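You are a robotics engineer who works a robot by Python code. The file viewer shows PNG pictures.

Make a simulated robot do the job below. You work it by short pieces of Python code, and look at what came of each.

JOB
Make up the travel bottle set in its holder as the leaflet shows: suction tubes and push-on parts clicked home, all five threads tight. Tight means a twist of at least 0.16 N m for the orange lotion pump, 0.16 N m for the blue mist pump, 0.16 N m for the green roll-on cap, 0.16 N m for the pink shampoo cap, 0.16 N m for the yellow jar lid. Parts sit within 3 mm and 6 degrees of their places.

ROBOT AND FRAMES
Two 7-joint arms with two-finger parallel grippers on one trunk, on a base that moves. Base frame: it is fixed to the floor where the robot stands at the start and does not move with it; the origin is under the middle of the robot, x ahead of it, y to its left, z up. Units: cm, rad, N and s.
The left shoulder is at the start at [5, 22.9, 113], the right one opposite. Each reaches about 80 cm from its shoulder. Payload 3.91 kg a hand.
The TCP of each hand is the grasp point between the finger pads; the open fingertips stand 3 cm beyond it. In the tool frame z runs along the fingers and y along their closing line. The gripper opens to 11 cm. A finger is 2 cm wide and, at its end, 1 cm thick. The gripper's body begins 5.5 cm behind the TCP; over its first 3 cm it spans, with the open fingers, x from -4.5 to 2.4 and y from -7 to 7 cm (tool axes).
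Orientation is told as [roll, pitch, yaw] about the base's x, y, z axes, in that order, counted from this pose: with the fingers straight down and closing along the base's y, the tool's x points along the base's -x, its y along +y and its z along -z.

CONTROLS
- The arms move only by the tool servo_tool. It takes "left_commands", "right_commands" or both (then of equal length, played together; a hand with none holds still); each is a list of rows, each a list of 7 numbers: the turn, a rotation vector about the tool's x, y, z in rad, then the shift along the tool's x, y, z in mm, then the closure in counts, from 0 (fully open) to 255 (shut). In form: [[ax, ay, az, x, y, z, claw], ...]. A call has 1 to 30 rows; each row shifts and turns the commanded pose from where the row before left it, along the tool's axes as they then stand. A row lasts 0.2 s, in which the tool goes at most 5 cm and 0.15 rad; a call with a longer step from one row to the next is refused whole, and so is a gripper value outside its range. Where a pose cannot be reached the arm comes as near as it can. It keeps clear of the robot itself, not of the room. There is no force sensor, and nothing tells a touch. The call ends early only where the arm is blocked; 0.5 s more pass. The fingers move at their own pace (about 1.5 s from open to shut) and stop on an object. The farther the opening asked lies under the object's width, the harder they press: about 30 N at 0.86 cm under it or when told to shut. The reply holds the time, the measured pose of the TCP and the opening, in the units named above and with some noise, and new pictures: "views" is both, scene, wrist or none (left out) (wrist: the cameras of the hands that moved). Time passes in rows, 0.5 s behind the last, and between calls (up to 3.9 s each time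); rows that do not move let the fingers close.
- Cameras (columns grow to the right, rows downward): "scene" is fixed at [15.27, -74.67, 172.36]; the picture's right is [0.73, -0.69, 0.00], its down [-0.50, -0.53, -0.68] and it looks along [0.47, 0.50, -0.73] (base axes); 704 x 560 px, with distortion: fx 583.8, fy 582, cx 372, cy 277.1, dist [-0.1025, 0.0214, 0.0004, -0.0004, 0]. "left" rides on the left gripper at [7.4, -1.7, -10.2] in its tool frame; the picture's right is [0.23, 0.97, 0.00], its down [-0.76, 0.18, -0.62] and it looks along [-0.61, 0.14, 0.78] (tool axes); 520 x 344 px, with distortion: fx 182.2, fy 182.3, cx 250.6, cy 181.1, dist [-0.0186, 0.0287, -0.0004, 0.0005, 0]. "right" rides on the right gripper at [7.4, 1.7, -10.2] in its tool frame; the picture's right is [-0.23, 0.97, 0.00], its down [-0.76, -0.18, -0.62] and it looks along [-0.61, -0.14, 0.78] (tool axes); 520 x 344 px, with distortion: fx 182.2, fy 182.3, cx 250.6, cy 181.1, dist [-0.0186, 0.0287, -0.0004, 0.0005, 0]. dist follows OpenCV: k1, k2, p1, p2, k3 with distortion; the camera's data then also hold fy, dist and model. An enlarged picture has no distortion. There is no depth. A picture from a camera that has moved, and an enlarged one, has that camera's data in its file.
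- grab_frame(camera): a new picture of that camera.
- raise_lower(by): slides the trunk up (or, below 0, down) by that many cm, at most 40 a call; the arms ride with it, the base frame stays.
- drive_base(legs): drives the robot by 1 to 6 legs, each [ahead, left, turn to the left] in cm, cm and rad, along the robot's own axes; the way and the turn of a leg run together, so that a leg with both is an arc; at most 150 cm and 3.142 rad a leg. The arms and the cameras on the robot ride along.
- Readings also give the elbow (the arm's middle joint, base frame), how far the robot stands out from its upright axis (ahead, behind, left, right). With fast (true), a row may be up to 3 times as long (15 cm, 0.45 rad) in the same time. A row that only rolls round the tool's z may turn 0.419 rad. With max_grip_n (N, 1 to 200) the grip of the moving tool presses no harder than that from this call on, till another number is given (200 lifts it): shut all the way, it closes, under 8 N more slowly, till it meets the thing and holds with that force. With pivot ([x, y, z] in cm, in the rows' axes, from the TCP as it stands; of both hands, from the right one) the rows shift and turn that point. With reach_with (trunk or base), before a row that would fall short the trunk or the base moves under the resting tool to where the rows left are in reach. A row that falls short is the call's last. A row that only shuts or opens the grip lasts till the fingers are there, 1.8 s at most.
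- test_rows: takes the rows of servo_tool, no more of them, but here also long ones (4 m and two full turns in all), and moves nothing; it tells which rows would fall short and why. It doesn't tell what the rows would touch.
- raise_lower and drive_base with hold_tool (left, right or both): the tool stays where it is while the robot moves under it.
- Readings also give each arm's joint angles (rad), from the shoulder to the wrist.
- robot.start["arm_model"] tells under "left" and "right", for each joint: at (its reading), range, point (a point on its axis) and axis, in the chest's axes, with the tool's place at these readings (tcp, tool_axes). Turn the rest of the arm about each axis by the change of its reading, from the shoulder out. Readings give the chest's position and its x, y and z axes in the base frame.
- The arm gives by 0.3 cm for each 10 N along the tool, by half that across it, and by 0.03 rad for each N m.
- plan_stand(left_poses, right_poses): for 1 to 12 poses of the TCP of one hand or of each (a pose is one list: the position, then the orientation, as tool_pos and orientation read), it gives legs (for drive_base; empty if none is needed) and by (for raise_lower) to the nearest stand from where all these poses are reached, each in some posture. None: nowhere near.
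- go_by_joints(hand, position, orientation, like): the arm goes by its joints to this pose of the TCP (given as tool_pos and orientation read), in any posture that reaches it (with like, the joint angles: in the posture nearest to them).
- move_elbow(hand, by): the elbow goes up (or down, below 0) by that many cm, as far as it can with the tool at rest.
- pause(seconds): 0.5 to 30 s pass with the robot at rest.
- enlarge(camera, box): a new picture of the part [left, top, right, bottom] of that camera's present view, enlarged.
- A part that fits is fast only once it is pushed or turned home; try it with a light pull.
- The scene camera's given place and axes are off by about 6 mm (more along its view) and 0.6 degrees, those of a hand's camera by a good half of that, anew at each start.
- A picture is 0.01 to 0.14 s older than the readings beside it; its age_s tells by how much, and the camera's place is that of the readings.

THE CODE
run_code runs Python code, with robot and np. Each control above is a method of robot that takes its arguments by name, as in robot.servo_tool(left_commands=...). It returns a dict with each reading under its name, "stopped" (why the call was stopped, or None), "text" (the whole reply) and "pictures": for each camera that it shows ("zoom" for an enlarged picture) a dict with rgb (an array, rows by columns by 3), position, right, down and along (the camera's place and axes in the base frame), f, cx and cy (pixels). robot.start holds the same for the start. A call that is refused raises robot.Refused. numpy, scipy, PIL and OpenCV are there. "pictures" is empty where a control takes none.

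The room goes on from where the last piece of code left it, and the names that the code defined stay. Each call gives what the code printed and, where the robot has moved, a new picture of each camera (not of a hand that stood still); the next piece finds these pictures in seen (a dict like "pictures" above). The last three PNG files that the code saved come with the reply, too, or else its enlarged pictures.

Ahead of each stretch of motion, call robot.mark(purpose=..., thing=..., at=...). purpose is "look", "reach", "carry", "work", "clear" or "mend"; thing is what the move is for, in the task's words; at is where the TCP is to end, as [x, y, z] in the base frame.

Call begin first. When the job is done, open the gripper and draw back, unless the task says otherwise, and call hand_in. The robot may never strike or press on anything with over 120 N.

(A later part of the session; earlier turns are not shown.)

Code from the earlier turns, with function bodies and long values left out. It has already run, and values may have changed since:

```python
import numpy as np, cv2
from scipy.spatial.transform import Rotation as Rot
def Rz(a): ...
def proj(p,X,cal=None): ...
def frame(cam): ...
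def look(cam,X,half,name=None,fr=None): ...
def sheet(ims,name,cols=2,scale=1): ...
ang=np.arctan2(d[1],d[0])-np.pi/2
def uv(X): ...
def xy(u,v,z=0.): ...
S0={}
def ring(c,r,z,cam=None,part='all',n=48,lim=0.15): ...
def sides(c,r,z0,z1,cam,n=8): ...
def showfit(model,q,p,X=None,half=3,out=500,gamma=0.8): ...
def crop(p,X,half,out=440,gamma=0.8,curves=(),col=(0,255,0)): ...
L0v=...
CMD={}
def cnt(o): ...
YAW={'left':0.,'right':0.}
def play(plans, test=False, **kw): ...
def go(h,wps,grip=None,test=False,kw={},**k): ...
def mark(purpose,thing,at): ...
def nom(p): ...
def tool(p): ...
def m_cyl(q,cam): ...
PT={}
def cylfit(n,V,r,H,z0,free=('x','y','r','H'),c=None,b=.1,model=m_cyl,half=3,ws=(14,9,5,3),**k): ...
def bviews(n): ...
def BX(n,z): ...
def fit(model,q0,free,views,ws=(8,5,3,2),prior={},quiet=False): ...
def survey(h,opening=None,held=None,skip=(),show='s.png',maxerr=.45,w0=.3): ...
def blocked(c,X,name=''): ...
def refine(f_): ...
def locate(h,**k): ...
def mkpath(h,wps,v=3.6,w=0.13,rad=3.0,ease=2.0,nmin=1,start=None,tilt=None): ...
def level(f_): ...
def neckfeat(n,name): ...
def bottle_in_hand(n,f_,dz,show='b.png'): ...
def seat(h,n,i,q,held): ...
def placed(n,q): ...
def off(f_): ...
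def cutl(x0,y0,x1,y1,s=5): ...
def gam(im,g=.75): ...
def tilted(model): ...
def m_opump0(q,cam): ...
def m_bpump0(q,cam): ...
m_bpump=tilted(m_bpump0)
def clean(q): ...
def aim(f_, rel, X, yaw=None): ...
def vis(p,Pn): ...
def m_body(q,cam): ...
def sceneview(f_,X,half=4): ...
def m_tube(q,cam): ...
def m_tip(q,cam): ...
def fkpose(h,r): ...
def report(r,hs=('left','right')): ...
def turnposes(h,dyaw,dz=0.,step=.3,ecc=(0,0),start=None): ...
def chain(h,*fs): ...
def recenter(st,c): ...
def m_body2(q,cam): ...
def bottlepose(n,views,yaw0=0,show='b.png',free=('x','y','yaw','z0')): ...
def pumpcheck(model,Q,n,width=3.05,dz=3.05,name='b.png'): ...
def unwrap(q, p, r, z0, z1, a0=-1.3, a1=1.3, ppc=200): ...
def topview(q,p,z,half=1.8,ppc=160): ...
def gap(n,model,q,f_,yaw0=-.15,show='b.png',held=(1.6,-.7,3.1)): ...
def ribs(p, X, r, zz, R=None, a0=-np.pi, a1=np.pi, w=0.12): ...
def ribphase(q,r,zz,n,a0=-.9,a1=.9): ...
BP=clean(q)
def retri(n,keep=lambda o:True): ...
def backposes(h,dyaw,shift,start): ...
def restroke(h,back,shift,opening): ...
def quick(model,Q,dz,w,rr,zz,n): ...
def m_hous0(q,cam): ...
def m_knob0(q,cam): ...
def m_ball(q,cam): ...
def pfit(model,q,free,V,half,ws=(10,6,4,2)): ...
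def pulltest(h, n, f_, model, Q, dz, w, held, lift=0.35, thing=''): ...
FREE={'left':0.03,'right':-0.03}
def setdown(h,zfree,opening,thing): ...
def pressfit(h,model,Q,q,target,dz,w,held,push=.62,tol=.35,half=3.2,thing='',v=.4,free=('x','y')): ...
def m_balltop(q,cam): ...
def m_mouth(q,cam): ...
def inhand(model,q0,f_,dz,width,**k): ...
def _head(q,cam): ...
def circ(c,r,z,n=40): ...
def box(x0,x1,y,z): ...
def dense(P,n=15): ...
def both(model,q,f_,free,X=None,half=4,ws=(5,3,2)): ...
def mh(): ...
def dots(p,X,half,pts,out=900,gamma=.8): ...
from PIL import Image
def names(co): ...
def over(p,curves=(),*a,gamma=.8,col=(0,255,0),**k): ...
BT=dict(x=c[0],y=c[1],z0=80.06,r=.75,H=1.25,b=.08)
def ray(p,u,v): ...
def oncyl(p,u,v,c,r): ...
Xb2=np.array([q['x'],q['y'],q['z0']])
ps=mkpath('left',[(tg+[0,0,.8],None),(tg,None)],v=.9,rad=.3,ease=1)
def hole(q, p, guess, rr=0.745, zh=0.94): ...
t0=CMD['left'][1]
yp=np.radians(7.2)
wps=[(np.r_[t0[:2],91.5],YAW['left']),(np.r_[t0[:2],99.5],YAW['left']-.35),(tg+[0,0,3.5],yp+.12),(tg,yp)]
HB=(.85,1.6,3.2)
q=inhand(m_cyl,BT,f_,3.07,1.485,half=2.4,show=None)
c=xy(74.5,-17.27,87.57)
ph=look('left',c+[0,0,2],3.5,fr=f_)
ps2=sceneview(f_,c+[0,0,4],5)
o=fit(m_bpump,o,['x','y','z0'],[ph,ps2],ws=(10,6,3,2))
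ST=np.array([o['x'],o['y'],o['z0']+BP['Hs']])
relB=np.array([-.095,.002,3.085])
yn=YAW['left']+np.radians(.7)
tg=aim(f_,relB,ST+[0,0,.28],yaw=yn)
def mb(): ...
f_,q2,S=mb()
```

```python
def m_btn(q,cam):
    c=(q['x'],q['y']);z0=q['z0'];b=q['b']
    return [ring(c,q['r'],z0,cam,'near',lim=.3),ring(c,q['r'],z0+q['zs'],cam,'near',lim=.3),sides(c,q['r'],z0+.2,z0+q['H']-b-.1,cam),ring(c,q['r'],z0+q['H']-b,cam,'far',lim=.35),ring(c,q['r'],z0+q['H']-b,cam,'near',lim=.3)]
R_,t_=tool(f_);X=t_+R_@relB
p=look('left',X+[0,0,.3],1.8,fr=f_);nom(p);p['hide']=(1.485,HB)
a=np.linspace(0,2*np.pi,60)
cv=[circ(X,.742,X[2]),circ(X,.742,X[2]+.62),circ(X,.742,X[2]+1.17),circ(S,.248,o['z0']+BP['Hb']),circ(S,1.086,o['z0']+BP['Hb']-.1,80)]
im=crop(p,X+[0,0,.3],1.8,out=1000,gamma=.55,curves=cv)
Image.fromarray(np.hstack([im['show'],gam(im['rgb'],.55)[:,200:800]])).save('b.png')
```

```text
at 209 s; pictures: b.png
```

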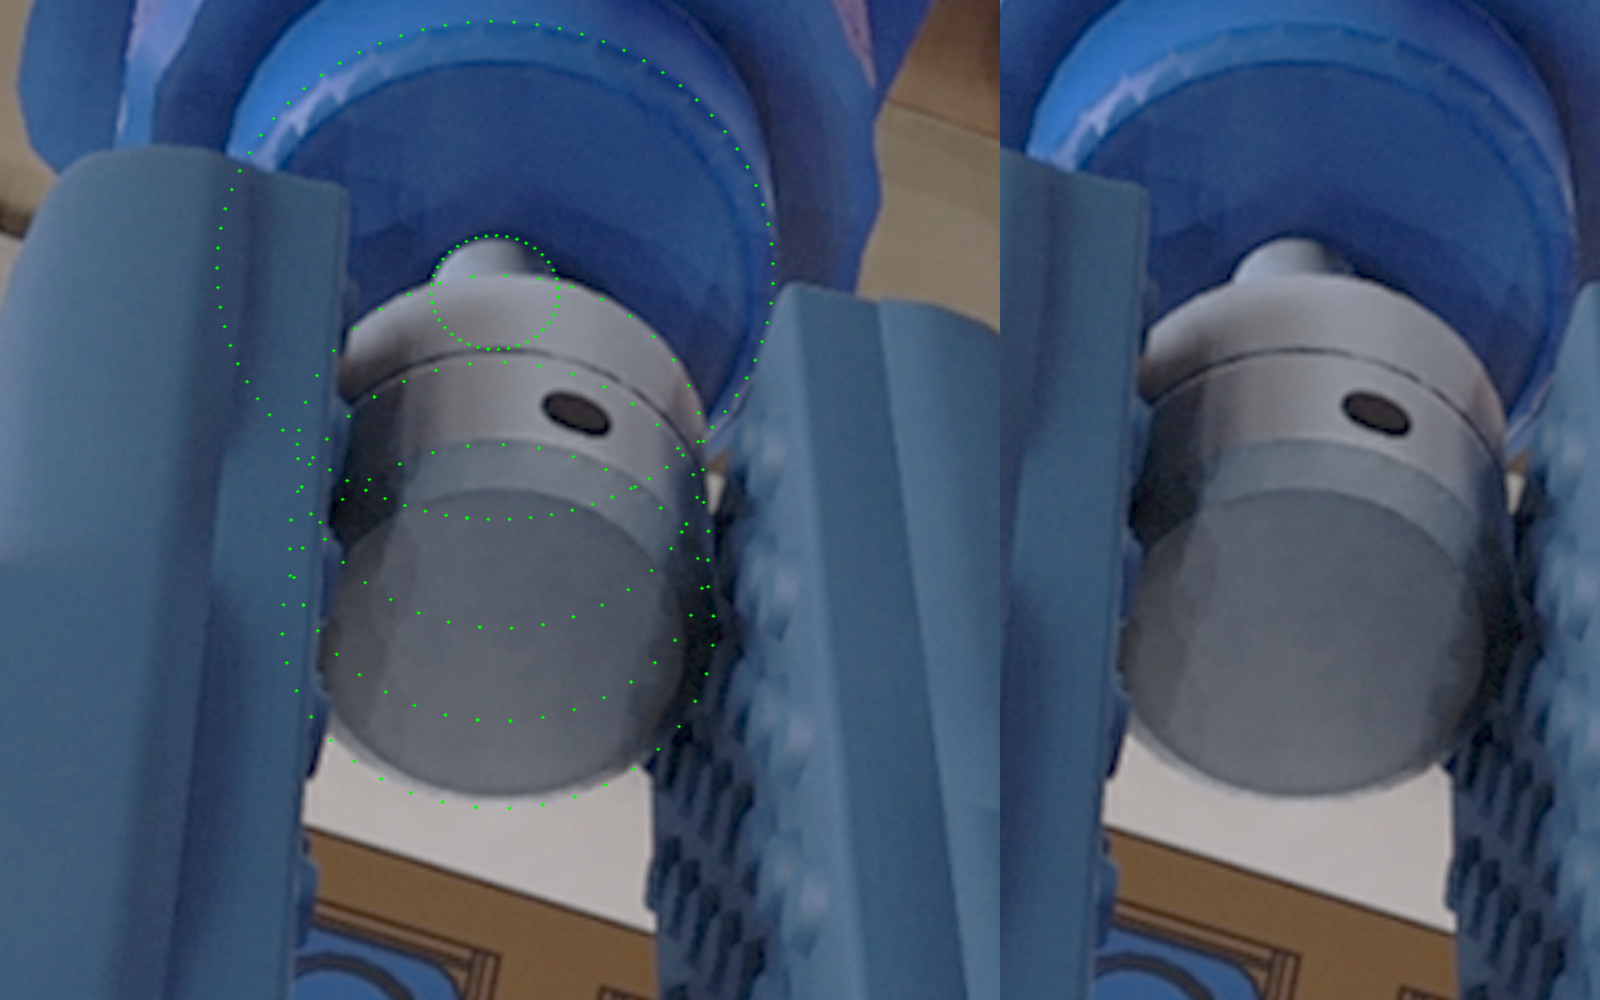

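```python
FREE['left']=off(f_)[2]
relB=np.array([-.085,.015,3.09])
def mb():
    f_=locate('left',held=HB,show=None);R_,t_=tool(f_);X=t_+R_@relB
    p=look('left',X+[0,0,.3],1.8,fr=f_);nom(p);p['hide']=(1.485,HB)
    q=fit(m_btn,dict(BT,x=X[0],y=X[1],z0=X[2],zs=.56,H=1.25),['x','y'],[p],ws=(4,3,2),quiet=True);q['_X']=np.array([q['x'],q['y'],q['z0']]);hole(q,p,180)
    print('  rel',(R_.T@(q['_X']-t_)).round(3))
    c=np.array([o['x'],o['y'],o['z0']]);ph=look('left',c+[0,0,2],3.5,fr=f_);ph['hide']=(1.485,HB);nom(ph);s=sceneview(f_,X,4)
    o2=fit(m_bpump,clean(o),['x','y','z0'],[ph,s],ws=(4,3,2),quiet=True);S=np.array([o2['x'],o2['y'],o2['z0']+BP['Hs']])
    print('stem top now',uv(S).round(3),'stem top - button bottom',uv(S-q['_X']).round(3))
    sheet([showfit(m_btn,q,p,half=2,out=600),showfit(m_btn,q,s,half=2.4,out=600),showfit(m_bpump,o2,s,X=X,half=2.4,out=600)],'b.png',3)
    return f_,q,S
tg=CMD['left'][1]+xy(0.01,-.045,-.9)
mark('work','white spray button: push onto its stem',tg)
r=go('left',[(tg+[0,0,.75],None),(tg,None)],v=.3,rad=.05,ease=1)
f_,q,S=mb()
```

```text
t 210.7  left: cmd [74.37, -17.43, 93.38] yaw 0.138 | fk-cmd [-0.07, 0.14, 0.05] mrad [1.0, -5.0, -8.0] | read-cmd [0.01, 0.18, 0.18] mrad [-0.0, -6.0, -7.0] | open 1.39 q7 -1.702 chest z 113.06
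left marks: ['redsp', 'whsp', 'lab0', 'lab1', 'lab2', 'lab3', 'oring2']
  left true uvz [74.427, -17.276, 93.552] true-cmd [0.059, 0.15, 0.171] rot mrad [-1.5, -4.1, -9.4] tilt mrad [4.1, -1.5] yaw 0.1285 corr [0.04, 0.03, -0.09] sd [0.01, 0.01, 0.01]
  hole at 180.4 deg, height 0.92, width 19.0 deg
  rel [-0.09  0.01  3.09]
stem top now [ 74.49 -17.25  90.99] stem top - button bottom [-0.03  0.01  0.53]
at 211 s; pictures: scene, left, b.png
```

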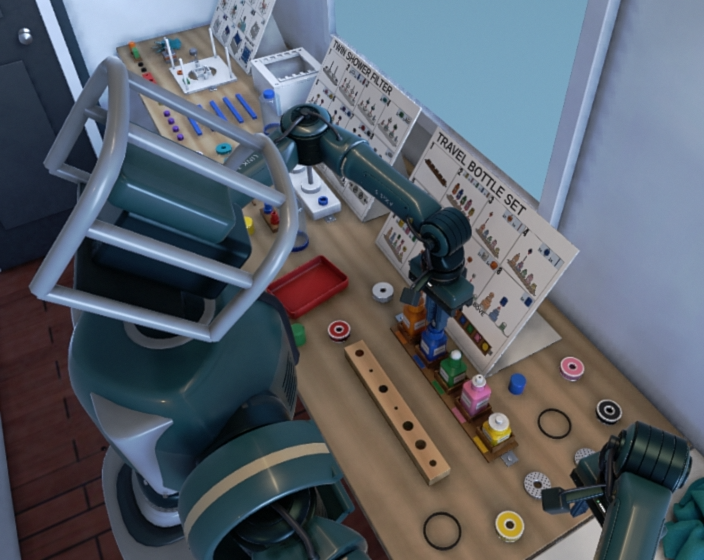

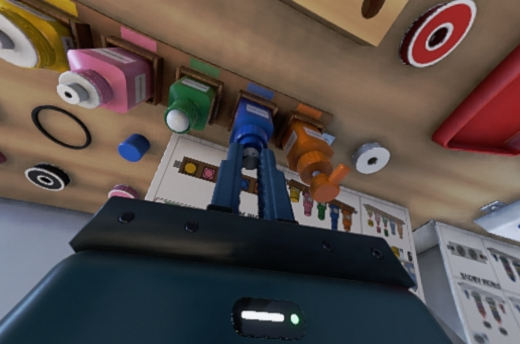

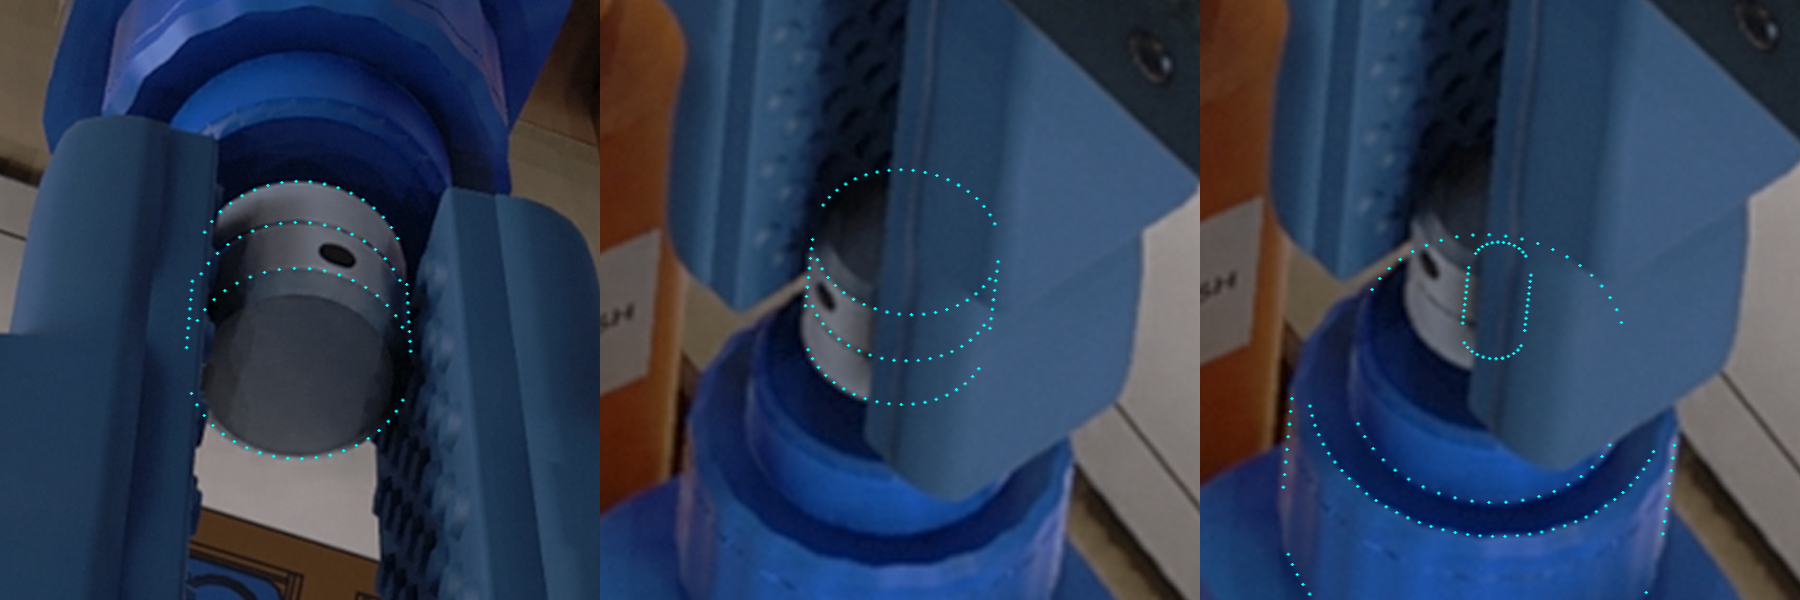

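```python
tg=CMD['left'][1]-[0,0,.68]
mark('work','white spray button: press home',tg)
r=go('left',[(tg,None)],v=.3,ease=1)
f_,q,S=mb()
f_,zfree=pulltest('left','bbottle',f_,m_cyl,BT,3.09,1.485,HB,lift=.35,thing='white spray button')
```

```text
t 211.7  left: cmd [74.37, -17.43, 92.7] yaw 0.138 | fk-cmd [0.01, -0.05, 0.72] mrad [-2.0, -7.0, -8.0] | read-cmd [-0.03, 0.14, 0.74] mrad [0.0, -8.0, -6.0] | open 1.39 q7 -1.7 chest z 113.17
left marks: ['redsp', 'whsp', 'lab0', 'lab1', 'lab2', 'lab3']
  left true uvz [74.367, -17.293, 93.441] true-cmd [-0.0, 0.133, 0.74] rot mrad [-1.7, -8.8, -9.3] tilt mrad [8.8, -1.7] yaw 0.1286 corr [-0.04, -0.02, 0.1] sd [0.01, 0.01, 0.01]
  hole at 180.3 deg, height 0.91, width 19.5 deg
  rel [-0.09  0.01  3.09]
stem top now [ 74.5  -17.27  90.95] stem top - button bottom [0.02 0.   0.6 ]
  bbottle uvz [74.49, -17.26, 80.64] yaw deg -0.2 tilt 0 0 err 0.21
t 212.8  left: cmd [74.37, -17.43, 93.72] yaw 0.138 | fk-cmd [-0.19, 0.14, 0.2] mrad [-1.0, -4.0, -9.0] | read-cmd [0.03, 0.14, 0.08] mrad [0.0, -3.0, -9.0] | open 1.39 q7 -1.702 chest z 113.29
left marks: ['redsp', 'whsp', 'lab0', 'lab1', 'lab2', 'lab3']
  left true uvz [74.367, -17.287, 93.755] true-cmd [-0.0, 0.139, 0.034] rot mrad [-1.3, -4.2, -9.9] tilt mrad [4.2, -1.3] yaw 0.1279 corr [0.03, 0.04, 0.05] sd [0.01, 0.01, 0.01]
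  hand rose 0.31, bottle rose 0.28
at 213 s; pictures: scene, b.png
```

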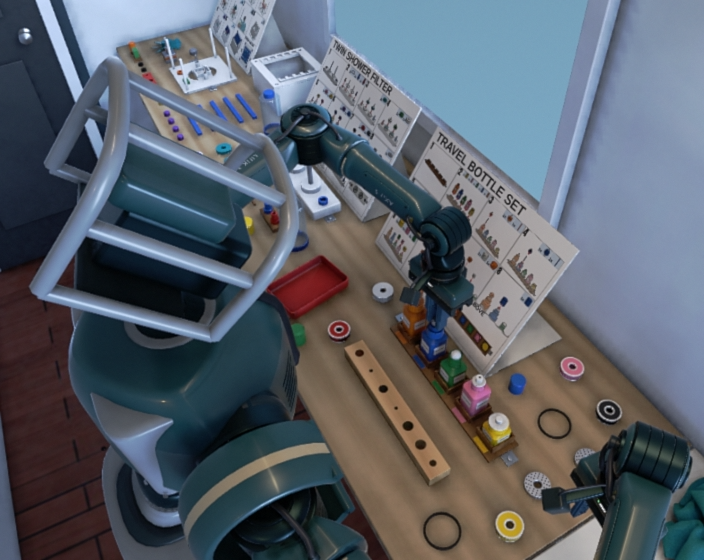

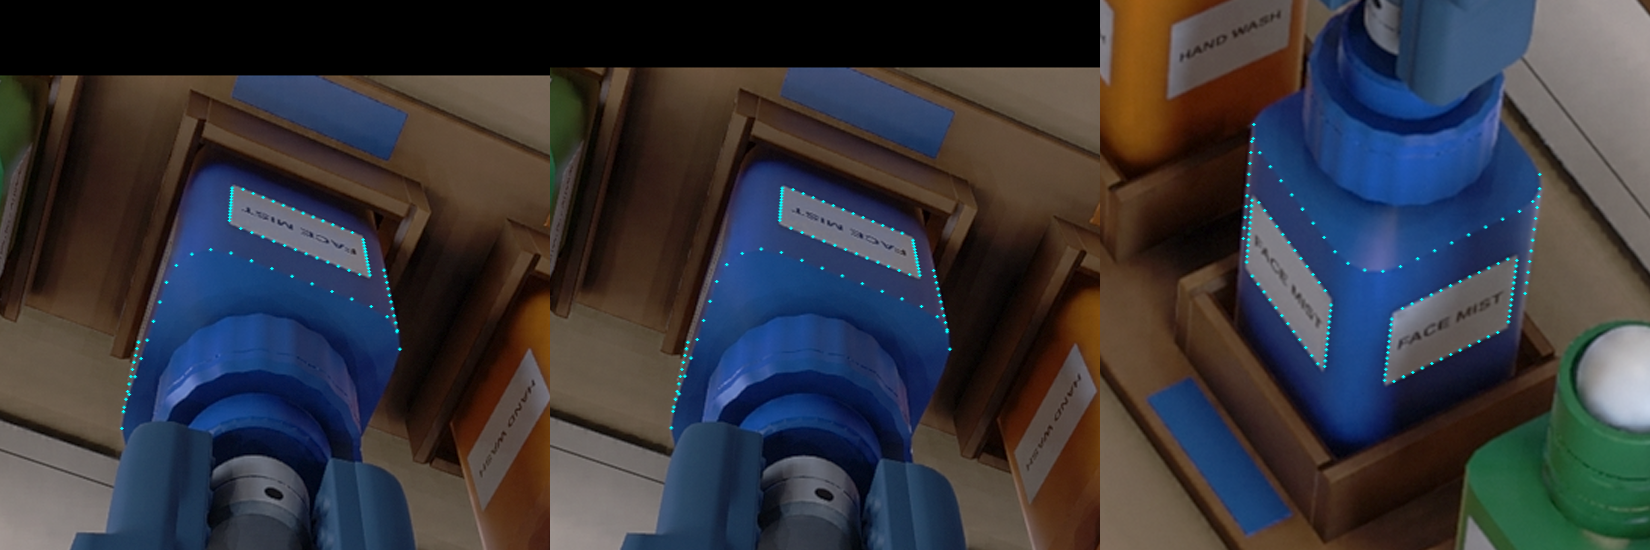

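```python
r=setdown('left',zfree,3.0,'white spray button')
f_=locate('left',held=None,show=None)
Xo=xy(84.1,-30.85,80.06)
pz=look('scene',xy(85,-28,86),12);nom(pz)
pl=look('left',xy(84,-28,82),9,fr=f_);nom(pl)
edge=lambda v:np.array([xy(80.6+h*np.tan(np.radians(29.5)),v,80.06+h) for h in np.arange(0,30,1.)])
cv=[edge(-26),circ(Xo,1.42,83.04),np.linspace(xy(80.6,-26,80.06),xy(96.6,-26,80.06),17)]
Image.fromarray(np.hstack([crop(pz,xy(85,-28,86),12,out=900,curves=cv)['show'],crop(pl,xy(84,-28,82),9,out=900,curves=cv)['show']])).save('b.png')
```

```text
t 213.9  left: cmd [74.37, -17.43, 93.33] yaw 0.138 | fk-cmd [-0.2, 0.17, 0.2] mrad [-0.0, -3.0, -8.0] | read-cmd [-0.0, 0.09, 0.04] mrad [-2.0, -3.0, -9.0] | open 2.99 q7 -1.7 chest z 113.3
left marks: ['redsp', 'whsp', 'lab0', 'lab1', 'lab2', 'lab3']
  left true uvz [74.393, -17.293, 93.393] true-cmd [0.025, 0.133, 0.062] rot mrad [-0.5, -5.7, -9.7] tilt mrad [5.7, -0.6] yaw 0.1282 corr [0.02, -0.11, -0.04] sd [0.01, 0.01, 0.01]
at 214 s; pictures: scene, left, b.png
```

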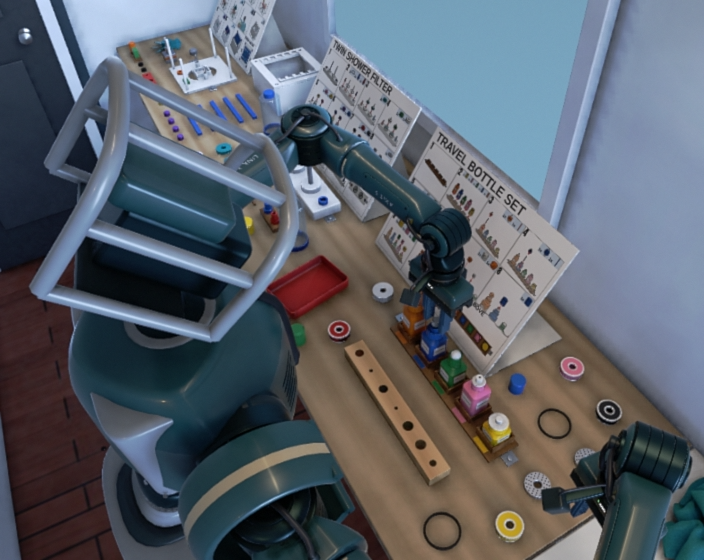

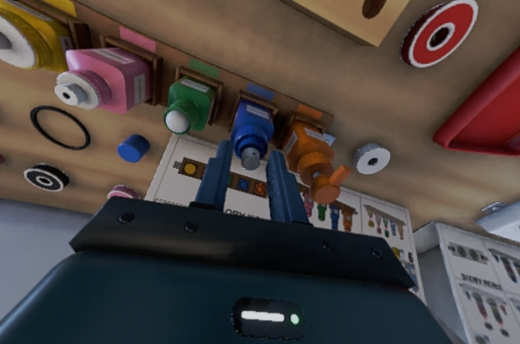

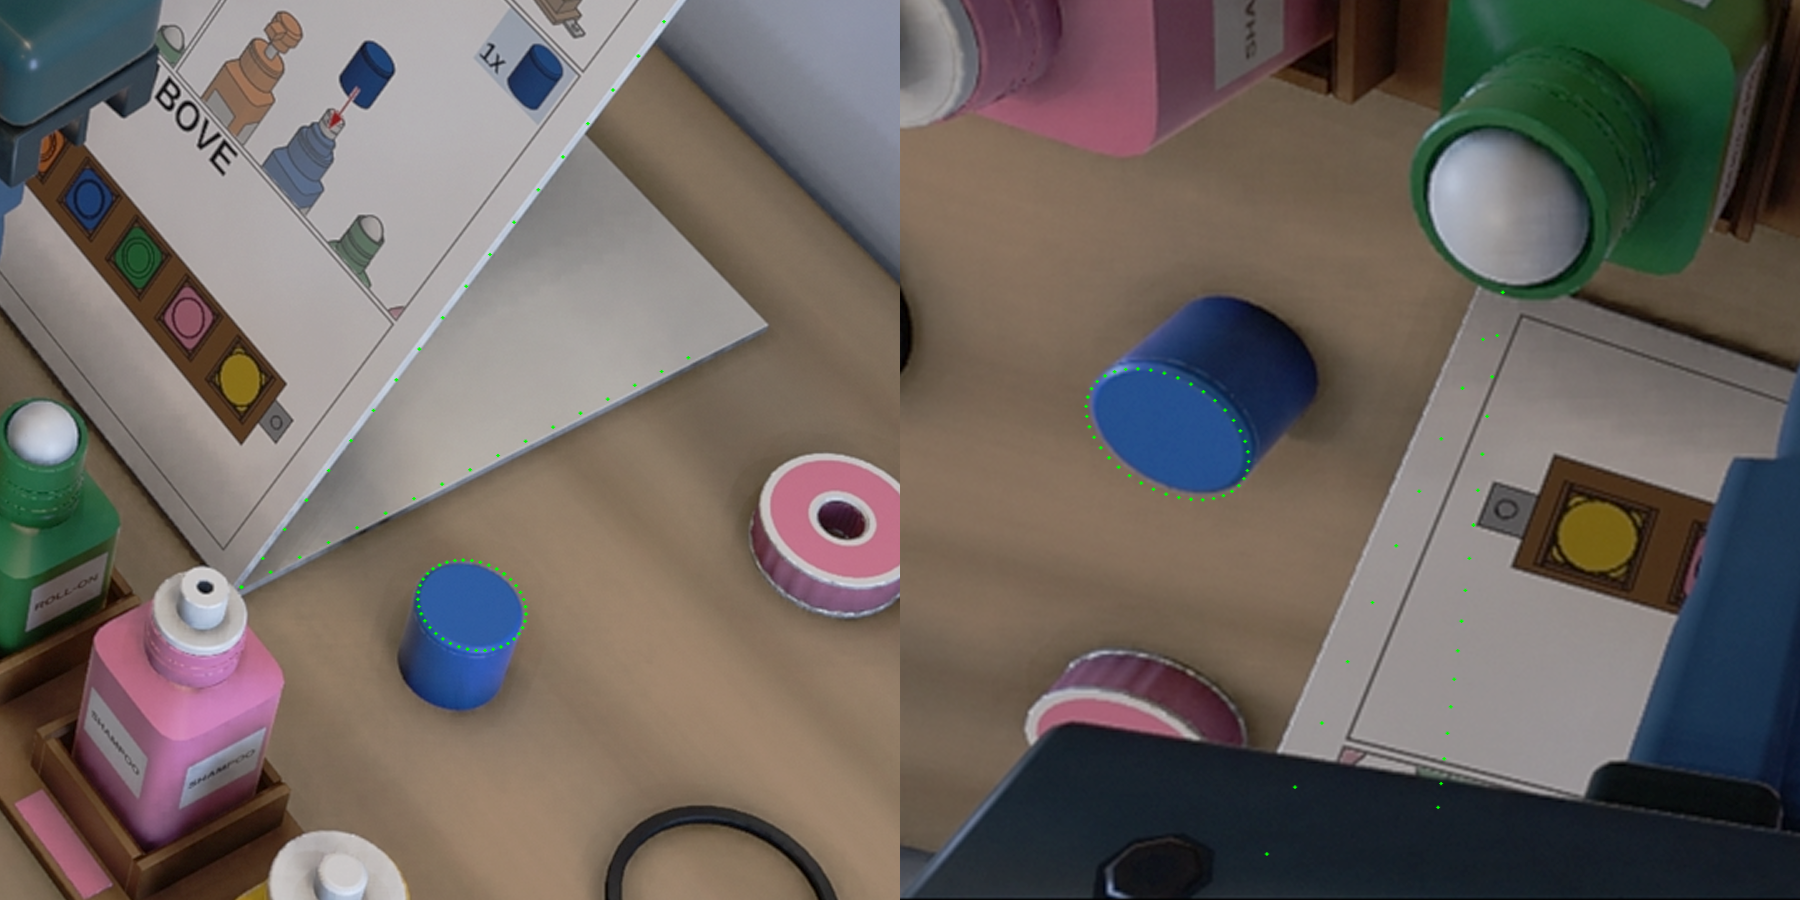

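```python
c1=crop(pz,xy(85,-28,86),12,out=900);c2=crop(pl,xy(84,-28,82),9,out=900)
def plane(p,a,b):
    t_,d1=ray(p,*a);_,d2=ray(p,*b);n=np.cross(d1,d2);return n/np.linalg.norm(n),t_
(n1,t1),(n2,t2)=plane(c1,(250,570),(679,0)),plane(c2,(577,292),(378,750))
E=[]
for z in(80.06,90,95,100,105):
    P=np.linalg.solve(np.array([n1,n2,[0,0,1]]),[n1@t1,n2@t2,z]);E.append(uv(P));print(uv(P).round(2))
E=np.array(E)
OC=clean(PT['overcap']);OC['z0']=80.06
po=look('left',Xo+[0,0,1.5],3,fr=f_);nom(po);pso=sceneview(f_,Xo+[0,0,1.5],4)
q=fit(m_cyl,OC,['x','y'],[po,pso],ws=(10,6,3,2));q=fit(m_cyl,clean(q),['x','y','r','H','b'],[po,pso],ws=(4,3,2));OC=clean(q);Xo=np.array([q['x'],q['y'],q['z0']]);print(uv(Xo))
sheet([showfit(m_cyl,q,p,half=3,out=500) for p in(po,pso)],'b.png',2)
from scipy.spatial import cKDTree
zz=np.arange(80,112,.2);ue=np.interp(zz,E[:,2],E[:,0]);ve=np.interp(zz,E[:,2],E[:,1])
BD=np.concatenate([np.stack([ue+dd,ve+s,zz],1) for s in np.arange(0,14,.2) for dd in(0,.4)]);TB=cKDTree(BD)
def grid(x,y,z): return np.stack(np.meshgrid(*[np.linspace(a,b,int((b-a)/.3)+2) for a,b in(x,y,z)]),-1).reshape(-1,3)
def gpts(h):
    s=1 if h=='right' else -1
    return {'rail':grid((-2.4,2.4),(-7,7),(-10.5,-5.5)),'bulge':grid((-4.5,-2.4),(-2.5,2.5),(-10.5,-5.5)),'cam':grid((6.2,9.6),(s*1.7-1.7,s*1.7+1.7),(-12.6,-9)),'stalk':grid((2.4,8),(s*1.-1.2,s*1.+1.2),(-14,-11))}
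G=gpts('right')
for yd in(-70,-76,-82,-88,-150,-157,-164,80,90):
    y_=np.radians(yd);Rm=Rz(y_)@np.diag([-1.,1,-1]);T0=uv(Xo)+[0,0,4.3]-Rm@[.25,0,0]
    print(yd,{k:round(min(TB.query(P@Rm.T+T0+[0,0,dz])[0].min() for dz in(0,2,4,7,10)),2) for k,P in G.items()})
```

```text
[ 79.84 -26.24  80.06]
[ 85.47 -26.28  90.  ]
[ 88.3 -26.3  95. ]
[ 91.13 -26.32 100.  ]
[ 93.96 -26.34 105.  ]
{'x': 73.797, 'y': -50.642, '_err': 0.524, '_n': 144.0}
{'x': 73.813, 'y': -50.648, 'r': 1.429, 'H': 2.952, 'b': 0.128, '_err': 0.191, '_n': 144.0}
[ 84.04 -30.83  80.06]
-70 {'rail': np.float64(0.11), 'bulge': np.float64(6.17), 'cam': np.float64(1.89), 'stalk': np.float64(3.13)}
-76 {'rail': np.float64(0.73), 'bulge': np.float64(6.5), 'cam': np.float64(1.28), 'stalk': np.float64(2.83)}
-82 {'rail': np.float64(1.4), 'bulge': np.float64(6.81), 'cam': np.float64(0.69), 'stalk': np.float64(2.48)}
-88 {'rail': np.float64(2.11), 'bulge': np.float64(7.1), 'cam': np.float64(0.17), 'stalk': np.float64(2.11)}
-150 {'rail': np.float64(1.16), 'bulge': np.float64(5.65), 'cam': np.float64(0.05), 'stalk': np.float64(0.47)}
-157 {'rail': np.float64(0.78), 'bulge': np.float64(5.29), 'cam': np.float64(0.84), 'stalk': np.float64(1.3)}
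-164 {'rail': np.float64(0.37), 'bulge': np.float64(4.92), 'cam': np.float64(1.91), 'stalk': np.float64(2.18)}
80 {'rail': np.float64(2.05), 'bulge': np.float64(0.05), 'cam': np.float64(11.07), 'stalk': np.float64(7.81)}
90 {'rail': np.float64(1.86), 'bulge': np.float64(0.05), 'cam': np.float64(10.88), 'stalk': np.float64(7.64)}
at 214 s; pictures: b.png
```

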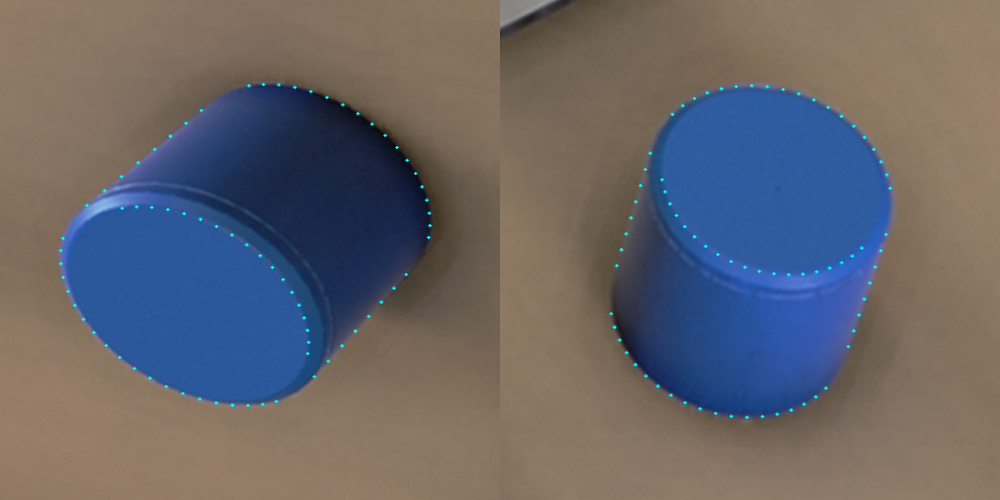

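```python
G0=np.array([0,0,2.0])
for ln in(10,15):
  for yd in(-70,-76,-82,-90,85,95):
    y_=np.radians(yd);Rm=Rz(y_)@np.diag([-1.,1,-1]);sg=1 if yd<0 else -1
    Rm=Rm@Rot.from_rotvec([0,sg*np.radians(ln),0]).as_matrix()
    T0=uv(Xo)+[0,0,2.15]-Rm@[0,0,2.05]
    print(ln,yd,'tool z',Rm[:,2].round(2),{k:float(round(min(TB.query(P@Rm.T+T0+[0,0,dz])[0].min() for dz in(0,2,4,7,10,14)),2)) for k,P in G.items()})
import dis
print([ (i.argval) for i in dis.get_instructions(mkpath.__code__) if i.opname not in('RESUME','PUSH_NULL') and i.argval is not None and isinstance(i.argval,(str,tuple))][:260])
```

```text
10 -70 tool z [-0.06  0.16 -0.98] {'rail': 1.18, 'bulge': 7.13, 'cam': 1.76, 'stalk': 3.4}
10 -76 tool z [-0.04  0.17 -0.98] {'rail': 1.86, 'bulge': 7.49, 'cam': 1.31, 'stalk': 3.16}
10 -82 tool z [-0.02  0.17 -0.98] {'rail': 2.51, 'bulge': 7.83, 'cam': 0.88, 'stalk': 2.86}
10 -90 tool z [-0.    0.17 -0.98] {'rail': 3.45, 'bulge': 8.21, 'cam': 0.37, 'stalk': 2.41}
10 85 tool z [ 0.02  0.17 -0.98] {'rail': 3.6, 'bulge': 1.55, 'cam': 12.85, 'stalk': 9.88}
10 95 tool z [-0.02  0.17 -0.98] {'rail': 2.85, 'bulge': 1.23, 'cam': 12.64, 'stalk': 9.61}
15 -70 tool z [-0.09  0.24 -0.97] {'rail': 1.85, 'bulge': 7.7, 'cam': 1.66, 'stalk': 3.62}
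15 -76 tool z [-0.06  0.25 -0.97] {'rail': 2.49, 'bulge': 8.07, 'cam': 1.4, 'stalk': 3.41}
15 -82 tool z [-0.04  0.26 -0.97] {'rail': 3.18, 'bulge': 8.42, 'cam': 1.12, 'stalk': 3.14}
15 -90 tool z [-0.    0.26 -0.97] {'rail': 4.14, 'bulge': 8.81, 'cam': 0.68, 'stalk': 2.72}
15 85 tool z [ 0.02  0.26 -0.97] {'rail': 4.29, 'bulge': 2.29, 'cam': 13.6, 'stalk': 10.83}
15 95 tool z [-0.02  0.26 -0.97] {'rail': 3.54, 'bulge': 1.94, 'cam': 13.41, 'stalk': 10.54}
['start', 'CMD', 'h', 'YAW', 'h', ('R_', 't_'), 'y0', 'np', 'r_', ('t_', 'y0'), 'Q', 'wps', ('p', 'y'), 'Q', 'append', 'np', 'r_', ('p', 'y'), 'Q', 'y', 'np', 'array', 'Q', ('Q', 'Q'), 'D', 'range', 'len', 'Q', 'i', 'Q', 'i', 'i', 'a', 'b', 'c', 'np', 'linalg', 'norm', 'b', 'a', 'la', 'np', 'linalg', 'norm', 'c', 'b', 'lc', 'np', 'ndim', 'rad', 'rad', 'i', 'rad', 'r_', 'b', 'a', 'b', 'min', 'r_', 'max', 'la', 'A', 'b', 'c', 'b', 'min', 'r_', 'max', 'lc', 'C', 'np', 'linspace', 's', 'D', 'append', 's', 'A', 's', 's', 'b', 's', 's', 'C', 'D', 'append', 'Q', 'np', 'array', 'D', 'D', 'np', 'diff', 'D', ('axis',), 'd', 'np', 'r_', 'np', 'cumsum', 'np', 'maximum', 'np', 'linalg', 'norm', 'd', ('axis',), 'v', 'np', 'abs', 'd', 'w', 'S', 'S', 'L', 'max', 'int', 'np', 'ceil', 'L', 'ease', 'nmin', 'n', 'np', 'linspace', 'n', 'n', 'T', 'min', 'ease', 'n', 'e', 'e', '>', 'np', 'minimum', 'np', 'minimum', 'T', 'n', 'T', 'e', 'np', 'ones_like', 'T', 'vel', 'np', 'r_', 'np', 'cumsum', 'vel', 'vel', 's', 's', 's', 'L', 's', 'np', 'stack', 'range', 'k', 'k', 'np', 'interp', 's', 'S', 'D', 'k', 'k', 'out', 'Rot', 'from_matrix', 'R_', 'YR', 'y0', 'T', 'as_rotvec', 't0', 'tilt', 't0', 'np', 'array', 'tilt', 'float', 't1', 'enumerate', 'out', 'k', 'o', 'k', 'o', 'rv', 't0', 't1', 't0', 'k', 'len', 'out', 'YR', 'o', 'o', 'o', 'o', 'k', 'k',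 'o', 'k']
at 214 s; pictures: none, as the robot has not moved
```

```python
GC=clean(PT['gcap']);GC['z0']=80.06
Xg=np.array([GC['x'],GC['y'],80.06]);yg=2.2
t0=CMD['left'][1]
wps=[(np.r_[t0[:2],98.5],YAW['left']),(np.r_[Xg[:2],97.5],yg-.35),(np.r_[Xg[:2],88.6],yg)]
go('left',wps+[(np.r_[Xg[:2],83.7],yg)],test=True,rad=3.5,w=.145)
mark('reach','green roll-on cap',np.r_[Xg[:2],83.76])
r=go('left',wps,grip=cnt(4.6),rad=3.5,w=.145)
f_=locate('left',held=None,show=None)
ph=look('left',Xg+[0,0,2],3.5,fr=f_);nom(ph);ph['hide']=(4.6,None)
q=fit(m_cyl,GC,['x','y'],[ph],ws=(12,8,4,2));print(uv([q['x'],q['y'],q['z0']]))
sheet([showfit(m_cyl,q,ph,half=3.5,out=600),showfit(m_cyl,q,S0['gcap'],half=3.5,out=600),showfit(m_cyl,q,L0v['gcap'],half=3.5,out=600)],'b.png',3)
```

```text
19 rows: left hand would fall short: row 13, 14, 15 (row 13: joint 4 at its end (1 is at the shoulder); short by 2.1 cm and 0.14 rad; the last pose is in reach with the trunk moved by 5.0 cm; with reach_with the robot looks for a place from which the rows are in reach)
t 217.0  left: cmd [53.82, -0.91, 88.6] yaw 2.200 | fk-cmd [3.74, -2.77, 8.95] mrad [1.0, 1.0, -658.0] | read-cmd [3.64, -2.77, 9.18] mrad [1.0, 4.0, -656.0] | open 4.58 q7 -0.119 chest z 113.15
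left marks: ['redsp', 'whsp']
  left true uvz [57.526, -3.599, 97.663] true-cmd [3.707, -2.689, 9.063] rot mrad [2.9, 3.4, -660.0] tilt mrad [-2.2, 3.8] yaw 1.5400 corr [0.01, -0.04, 0.02] sd [0.02, 0.03, 0.04]
{'x': 51.855, 'y': -14.182, '_err': 0.299, '_n': 67.0}
[53.75 -0.92 80.06]
at 217 s; pictures: scene, left, b.png
```

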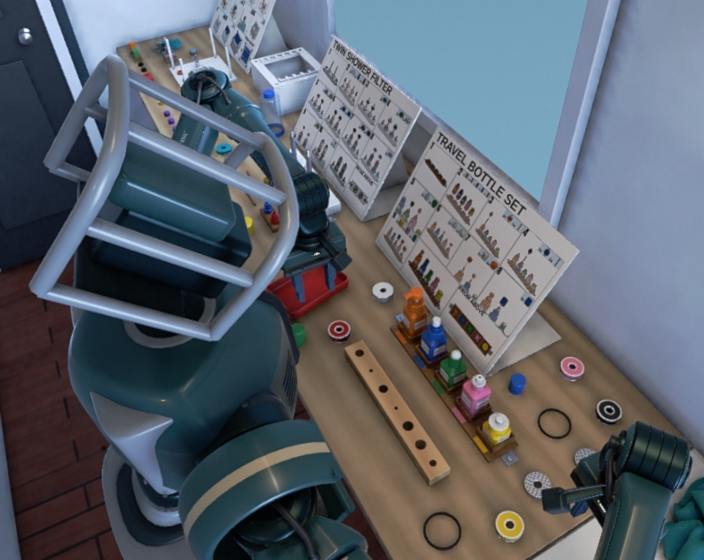

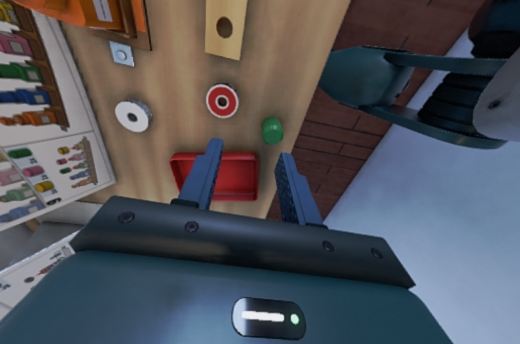

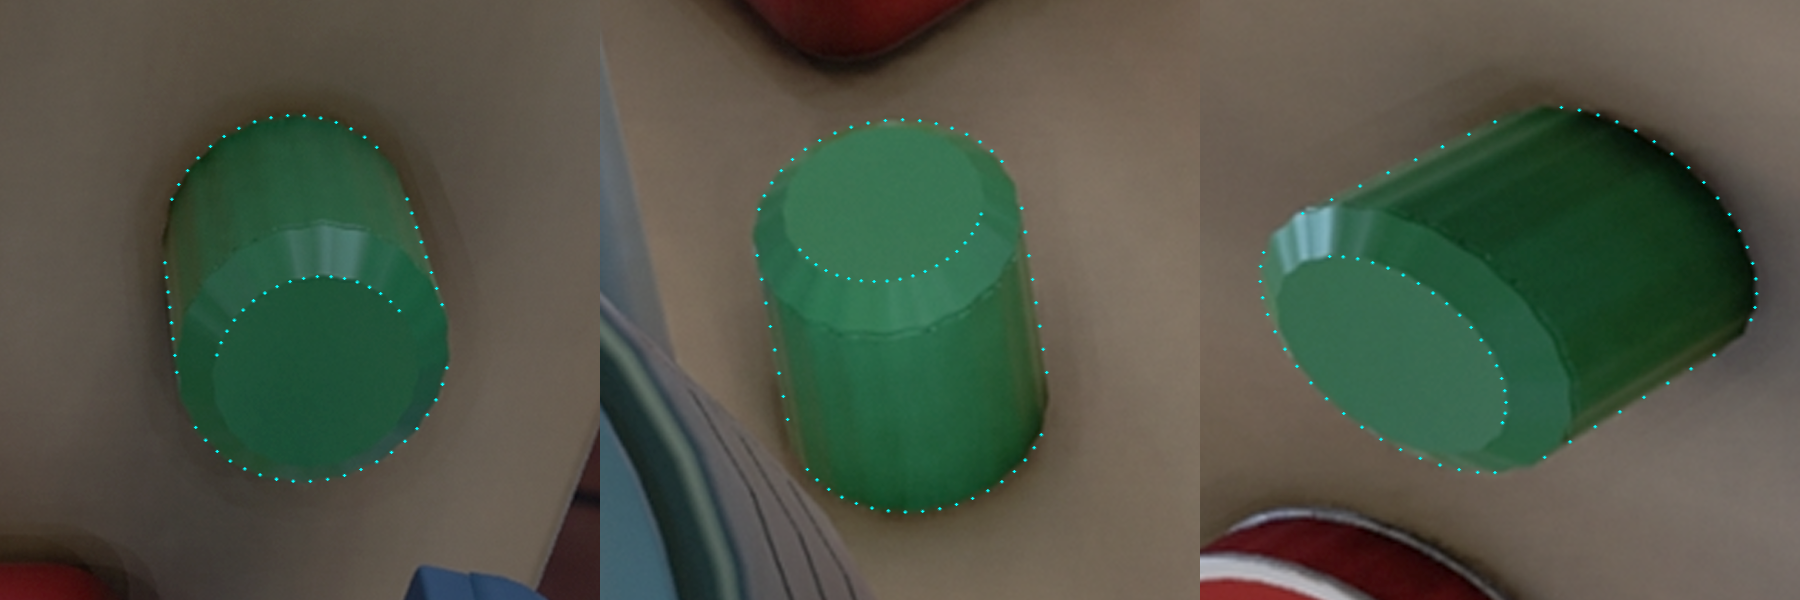

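```python
print(r['text'][:2500])
GC.update(x=q['x'],y=q['y']);Xg=np.array([GC['x'],GC['y'],80.06])
def P6(X,yaw): return [*map(float,X),0.,0.,float((yaw+ang+np.pi)%(2*np.pi)-np.pi)]
Lp=[P6(Xg+[0,0,3.7],2.),P6(Xg+[0,0,7],2.),P6(xy(74.43,-23.8,95),3.),P6(xy(56.1,34.7,83.7),2.),P6(xy(74.4,-37,88.3),3.),P6(xy(74.4,-37,95),3.)]
Rp=[P6(Xo+[0,0,4.2],-1.25),P6(xy(74.5,-17.25,97),-1.25),P6(xy(93.7,-50.2,83.7),0),P6(xy(93.7,-50.2,90),0),P6(xy(74.5,-30.5,92),0)]
print(robot.plan_stand(left_poses=Lp,right_poses=Rp)['text'])
print(robot.plan_stand(left_poses=Lp[:3],right_poses=Rp[:2])['text'])
print(robot.plan_stand(left_poses=Lp[3:],right_poses=Rp[2:])['text'])
for j in robot.start['arm_model']['left']['joints'] if 'joints' in robot.start['arm_model']['left'] else []: print(j)
print(robot.start['arm_model']['left'].keys())
```

```text
time: 217.0
left_tool_pos: [54.77, -17.77, 97.78]
left_orientation: [0.003, -0.002, 1.294]
left_opening: 4.58
left_joint angles: [1.962, 0.993, -1.82, 2.51, -1.379, 1.452, -0.119]
left_elbow: [57.57, 11.98, 119.92]
left hand out of reach, approached as far as the arm can: row 13 (row 13: joint 4 at its end (1 is at the shoulder); short by 1.7 cm and 0.105 rad)
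right_tool_pos: [52.99, -75.4, 98.97]
right_orientation: [0.0, -0.001, -0.401]
right_opening: 5.25
right_joint angles: [1.662, 1.354, -1.524, 1.929, -1.504, 1.691, -2.414]
right_elbow: [24.12, -83.21, 113.97]
left joints allow a turn about the tool's z of: [2.793, -3.142]
trunk travel left (down, up): [-35.2, 15.1]
robot x, y, heading: [24.1, -28.61, -0.248]
stands out: [44.3, 29.5, 54.1, 58.9]
chest position: [24.13, -28.8, 113.15]
chest axes: [[0.9685, -0.249, 0.0], [0.249, 0.9685, 0.0001], [0.0, -0.0001, 1.0]]
legs: [[0.0, -7.5, 0.0], [0.0, 0.0, 0.262]]
by: 0.0
legs: [[0.0, -7.5, 0.0], [0.0, 0.0, 0.262]]
by: 0.0
legs: [[0.0, -7.5, 0.0], [0.0, 0.0, 0.262]]
by: 0.0
dict_keys(['at', 'range', 'point', 'axis', 'slides', 'tcp', 'tool_axes'])
at 217 s; pictures: scene
```

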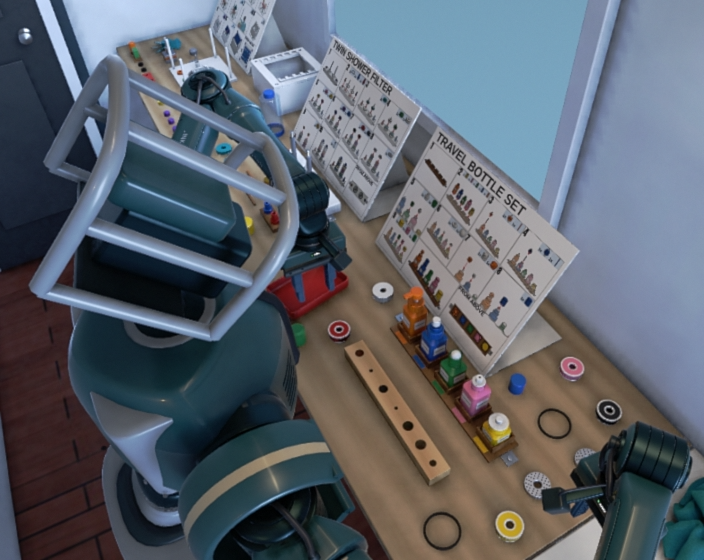

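```python
st=robot.start['pictures']['scene'];st=dict(st,cam='scene')
print([l for l in robot.start['text'].split('\n') if 'stands' in l])
a=np.linspace(0,2*np.pi,73)
cv=[np.stack([R_*np.cos(a),R_*np.sin(a),0*a+z],1) for R_,z in((30,15),(35,15))]
try:
    im=over(st,cv,gamma=.6)
except Exception as e: print(e);im=st['rgb']
fs=frame('scene');b=np.array([24.1,-28.61,0])
im2=over(fs,[c_+b for c_ in cv]+[np.linspace(xy(57,-52,0),xy(57,-52,76),20)],gamma=.6)
fl=frame('left');im3=over(fl,[c_+b for c_ in cv],gamma=.6)
Image.fromarray(cv2.resize(np.hstack([im,im2]),None,fx=1.3,fy=1.3)).save('a.png');Image.fromarray(cv2.resize(im3,None,fx=2.5,fy=2.5)).save('b.png')
```

```text
['stands out: [44.3, 29.5, 50.0, 45.5]']
at 217 s; pictures: a.png, b.png
```

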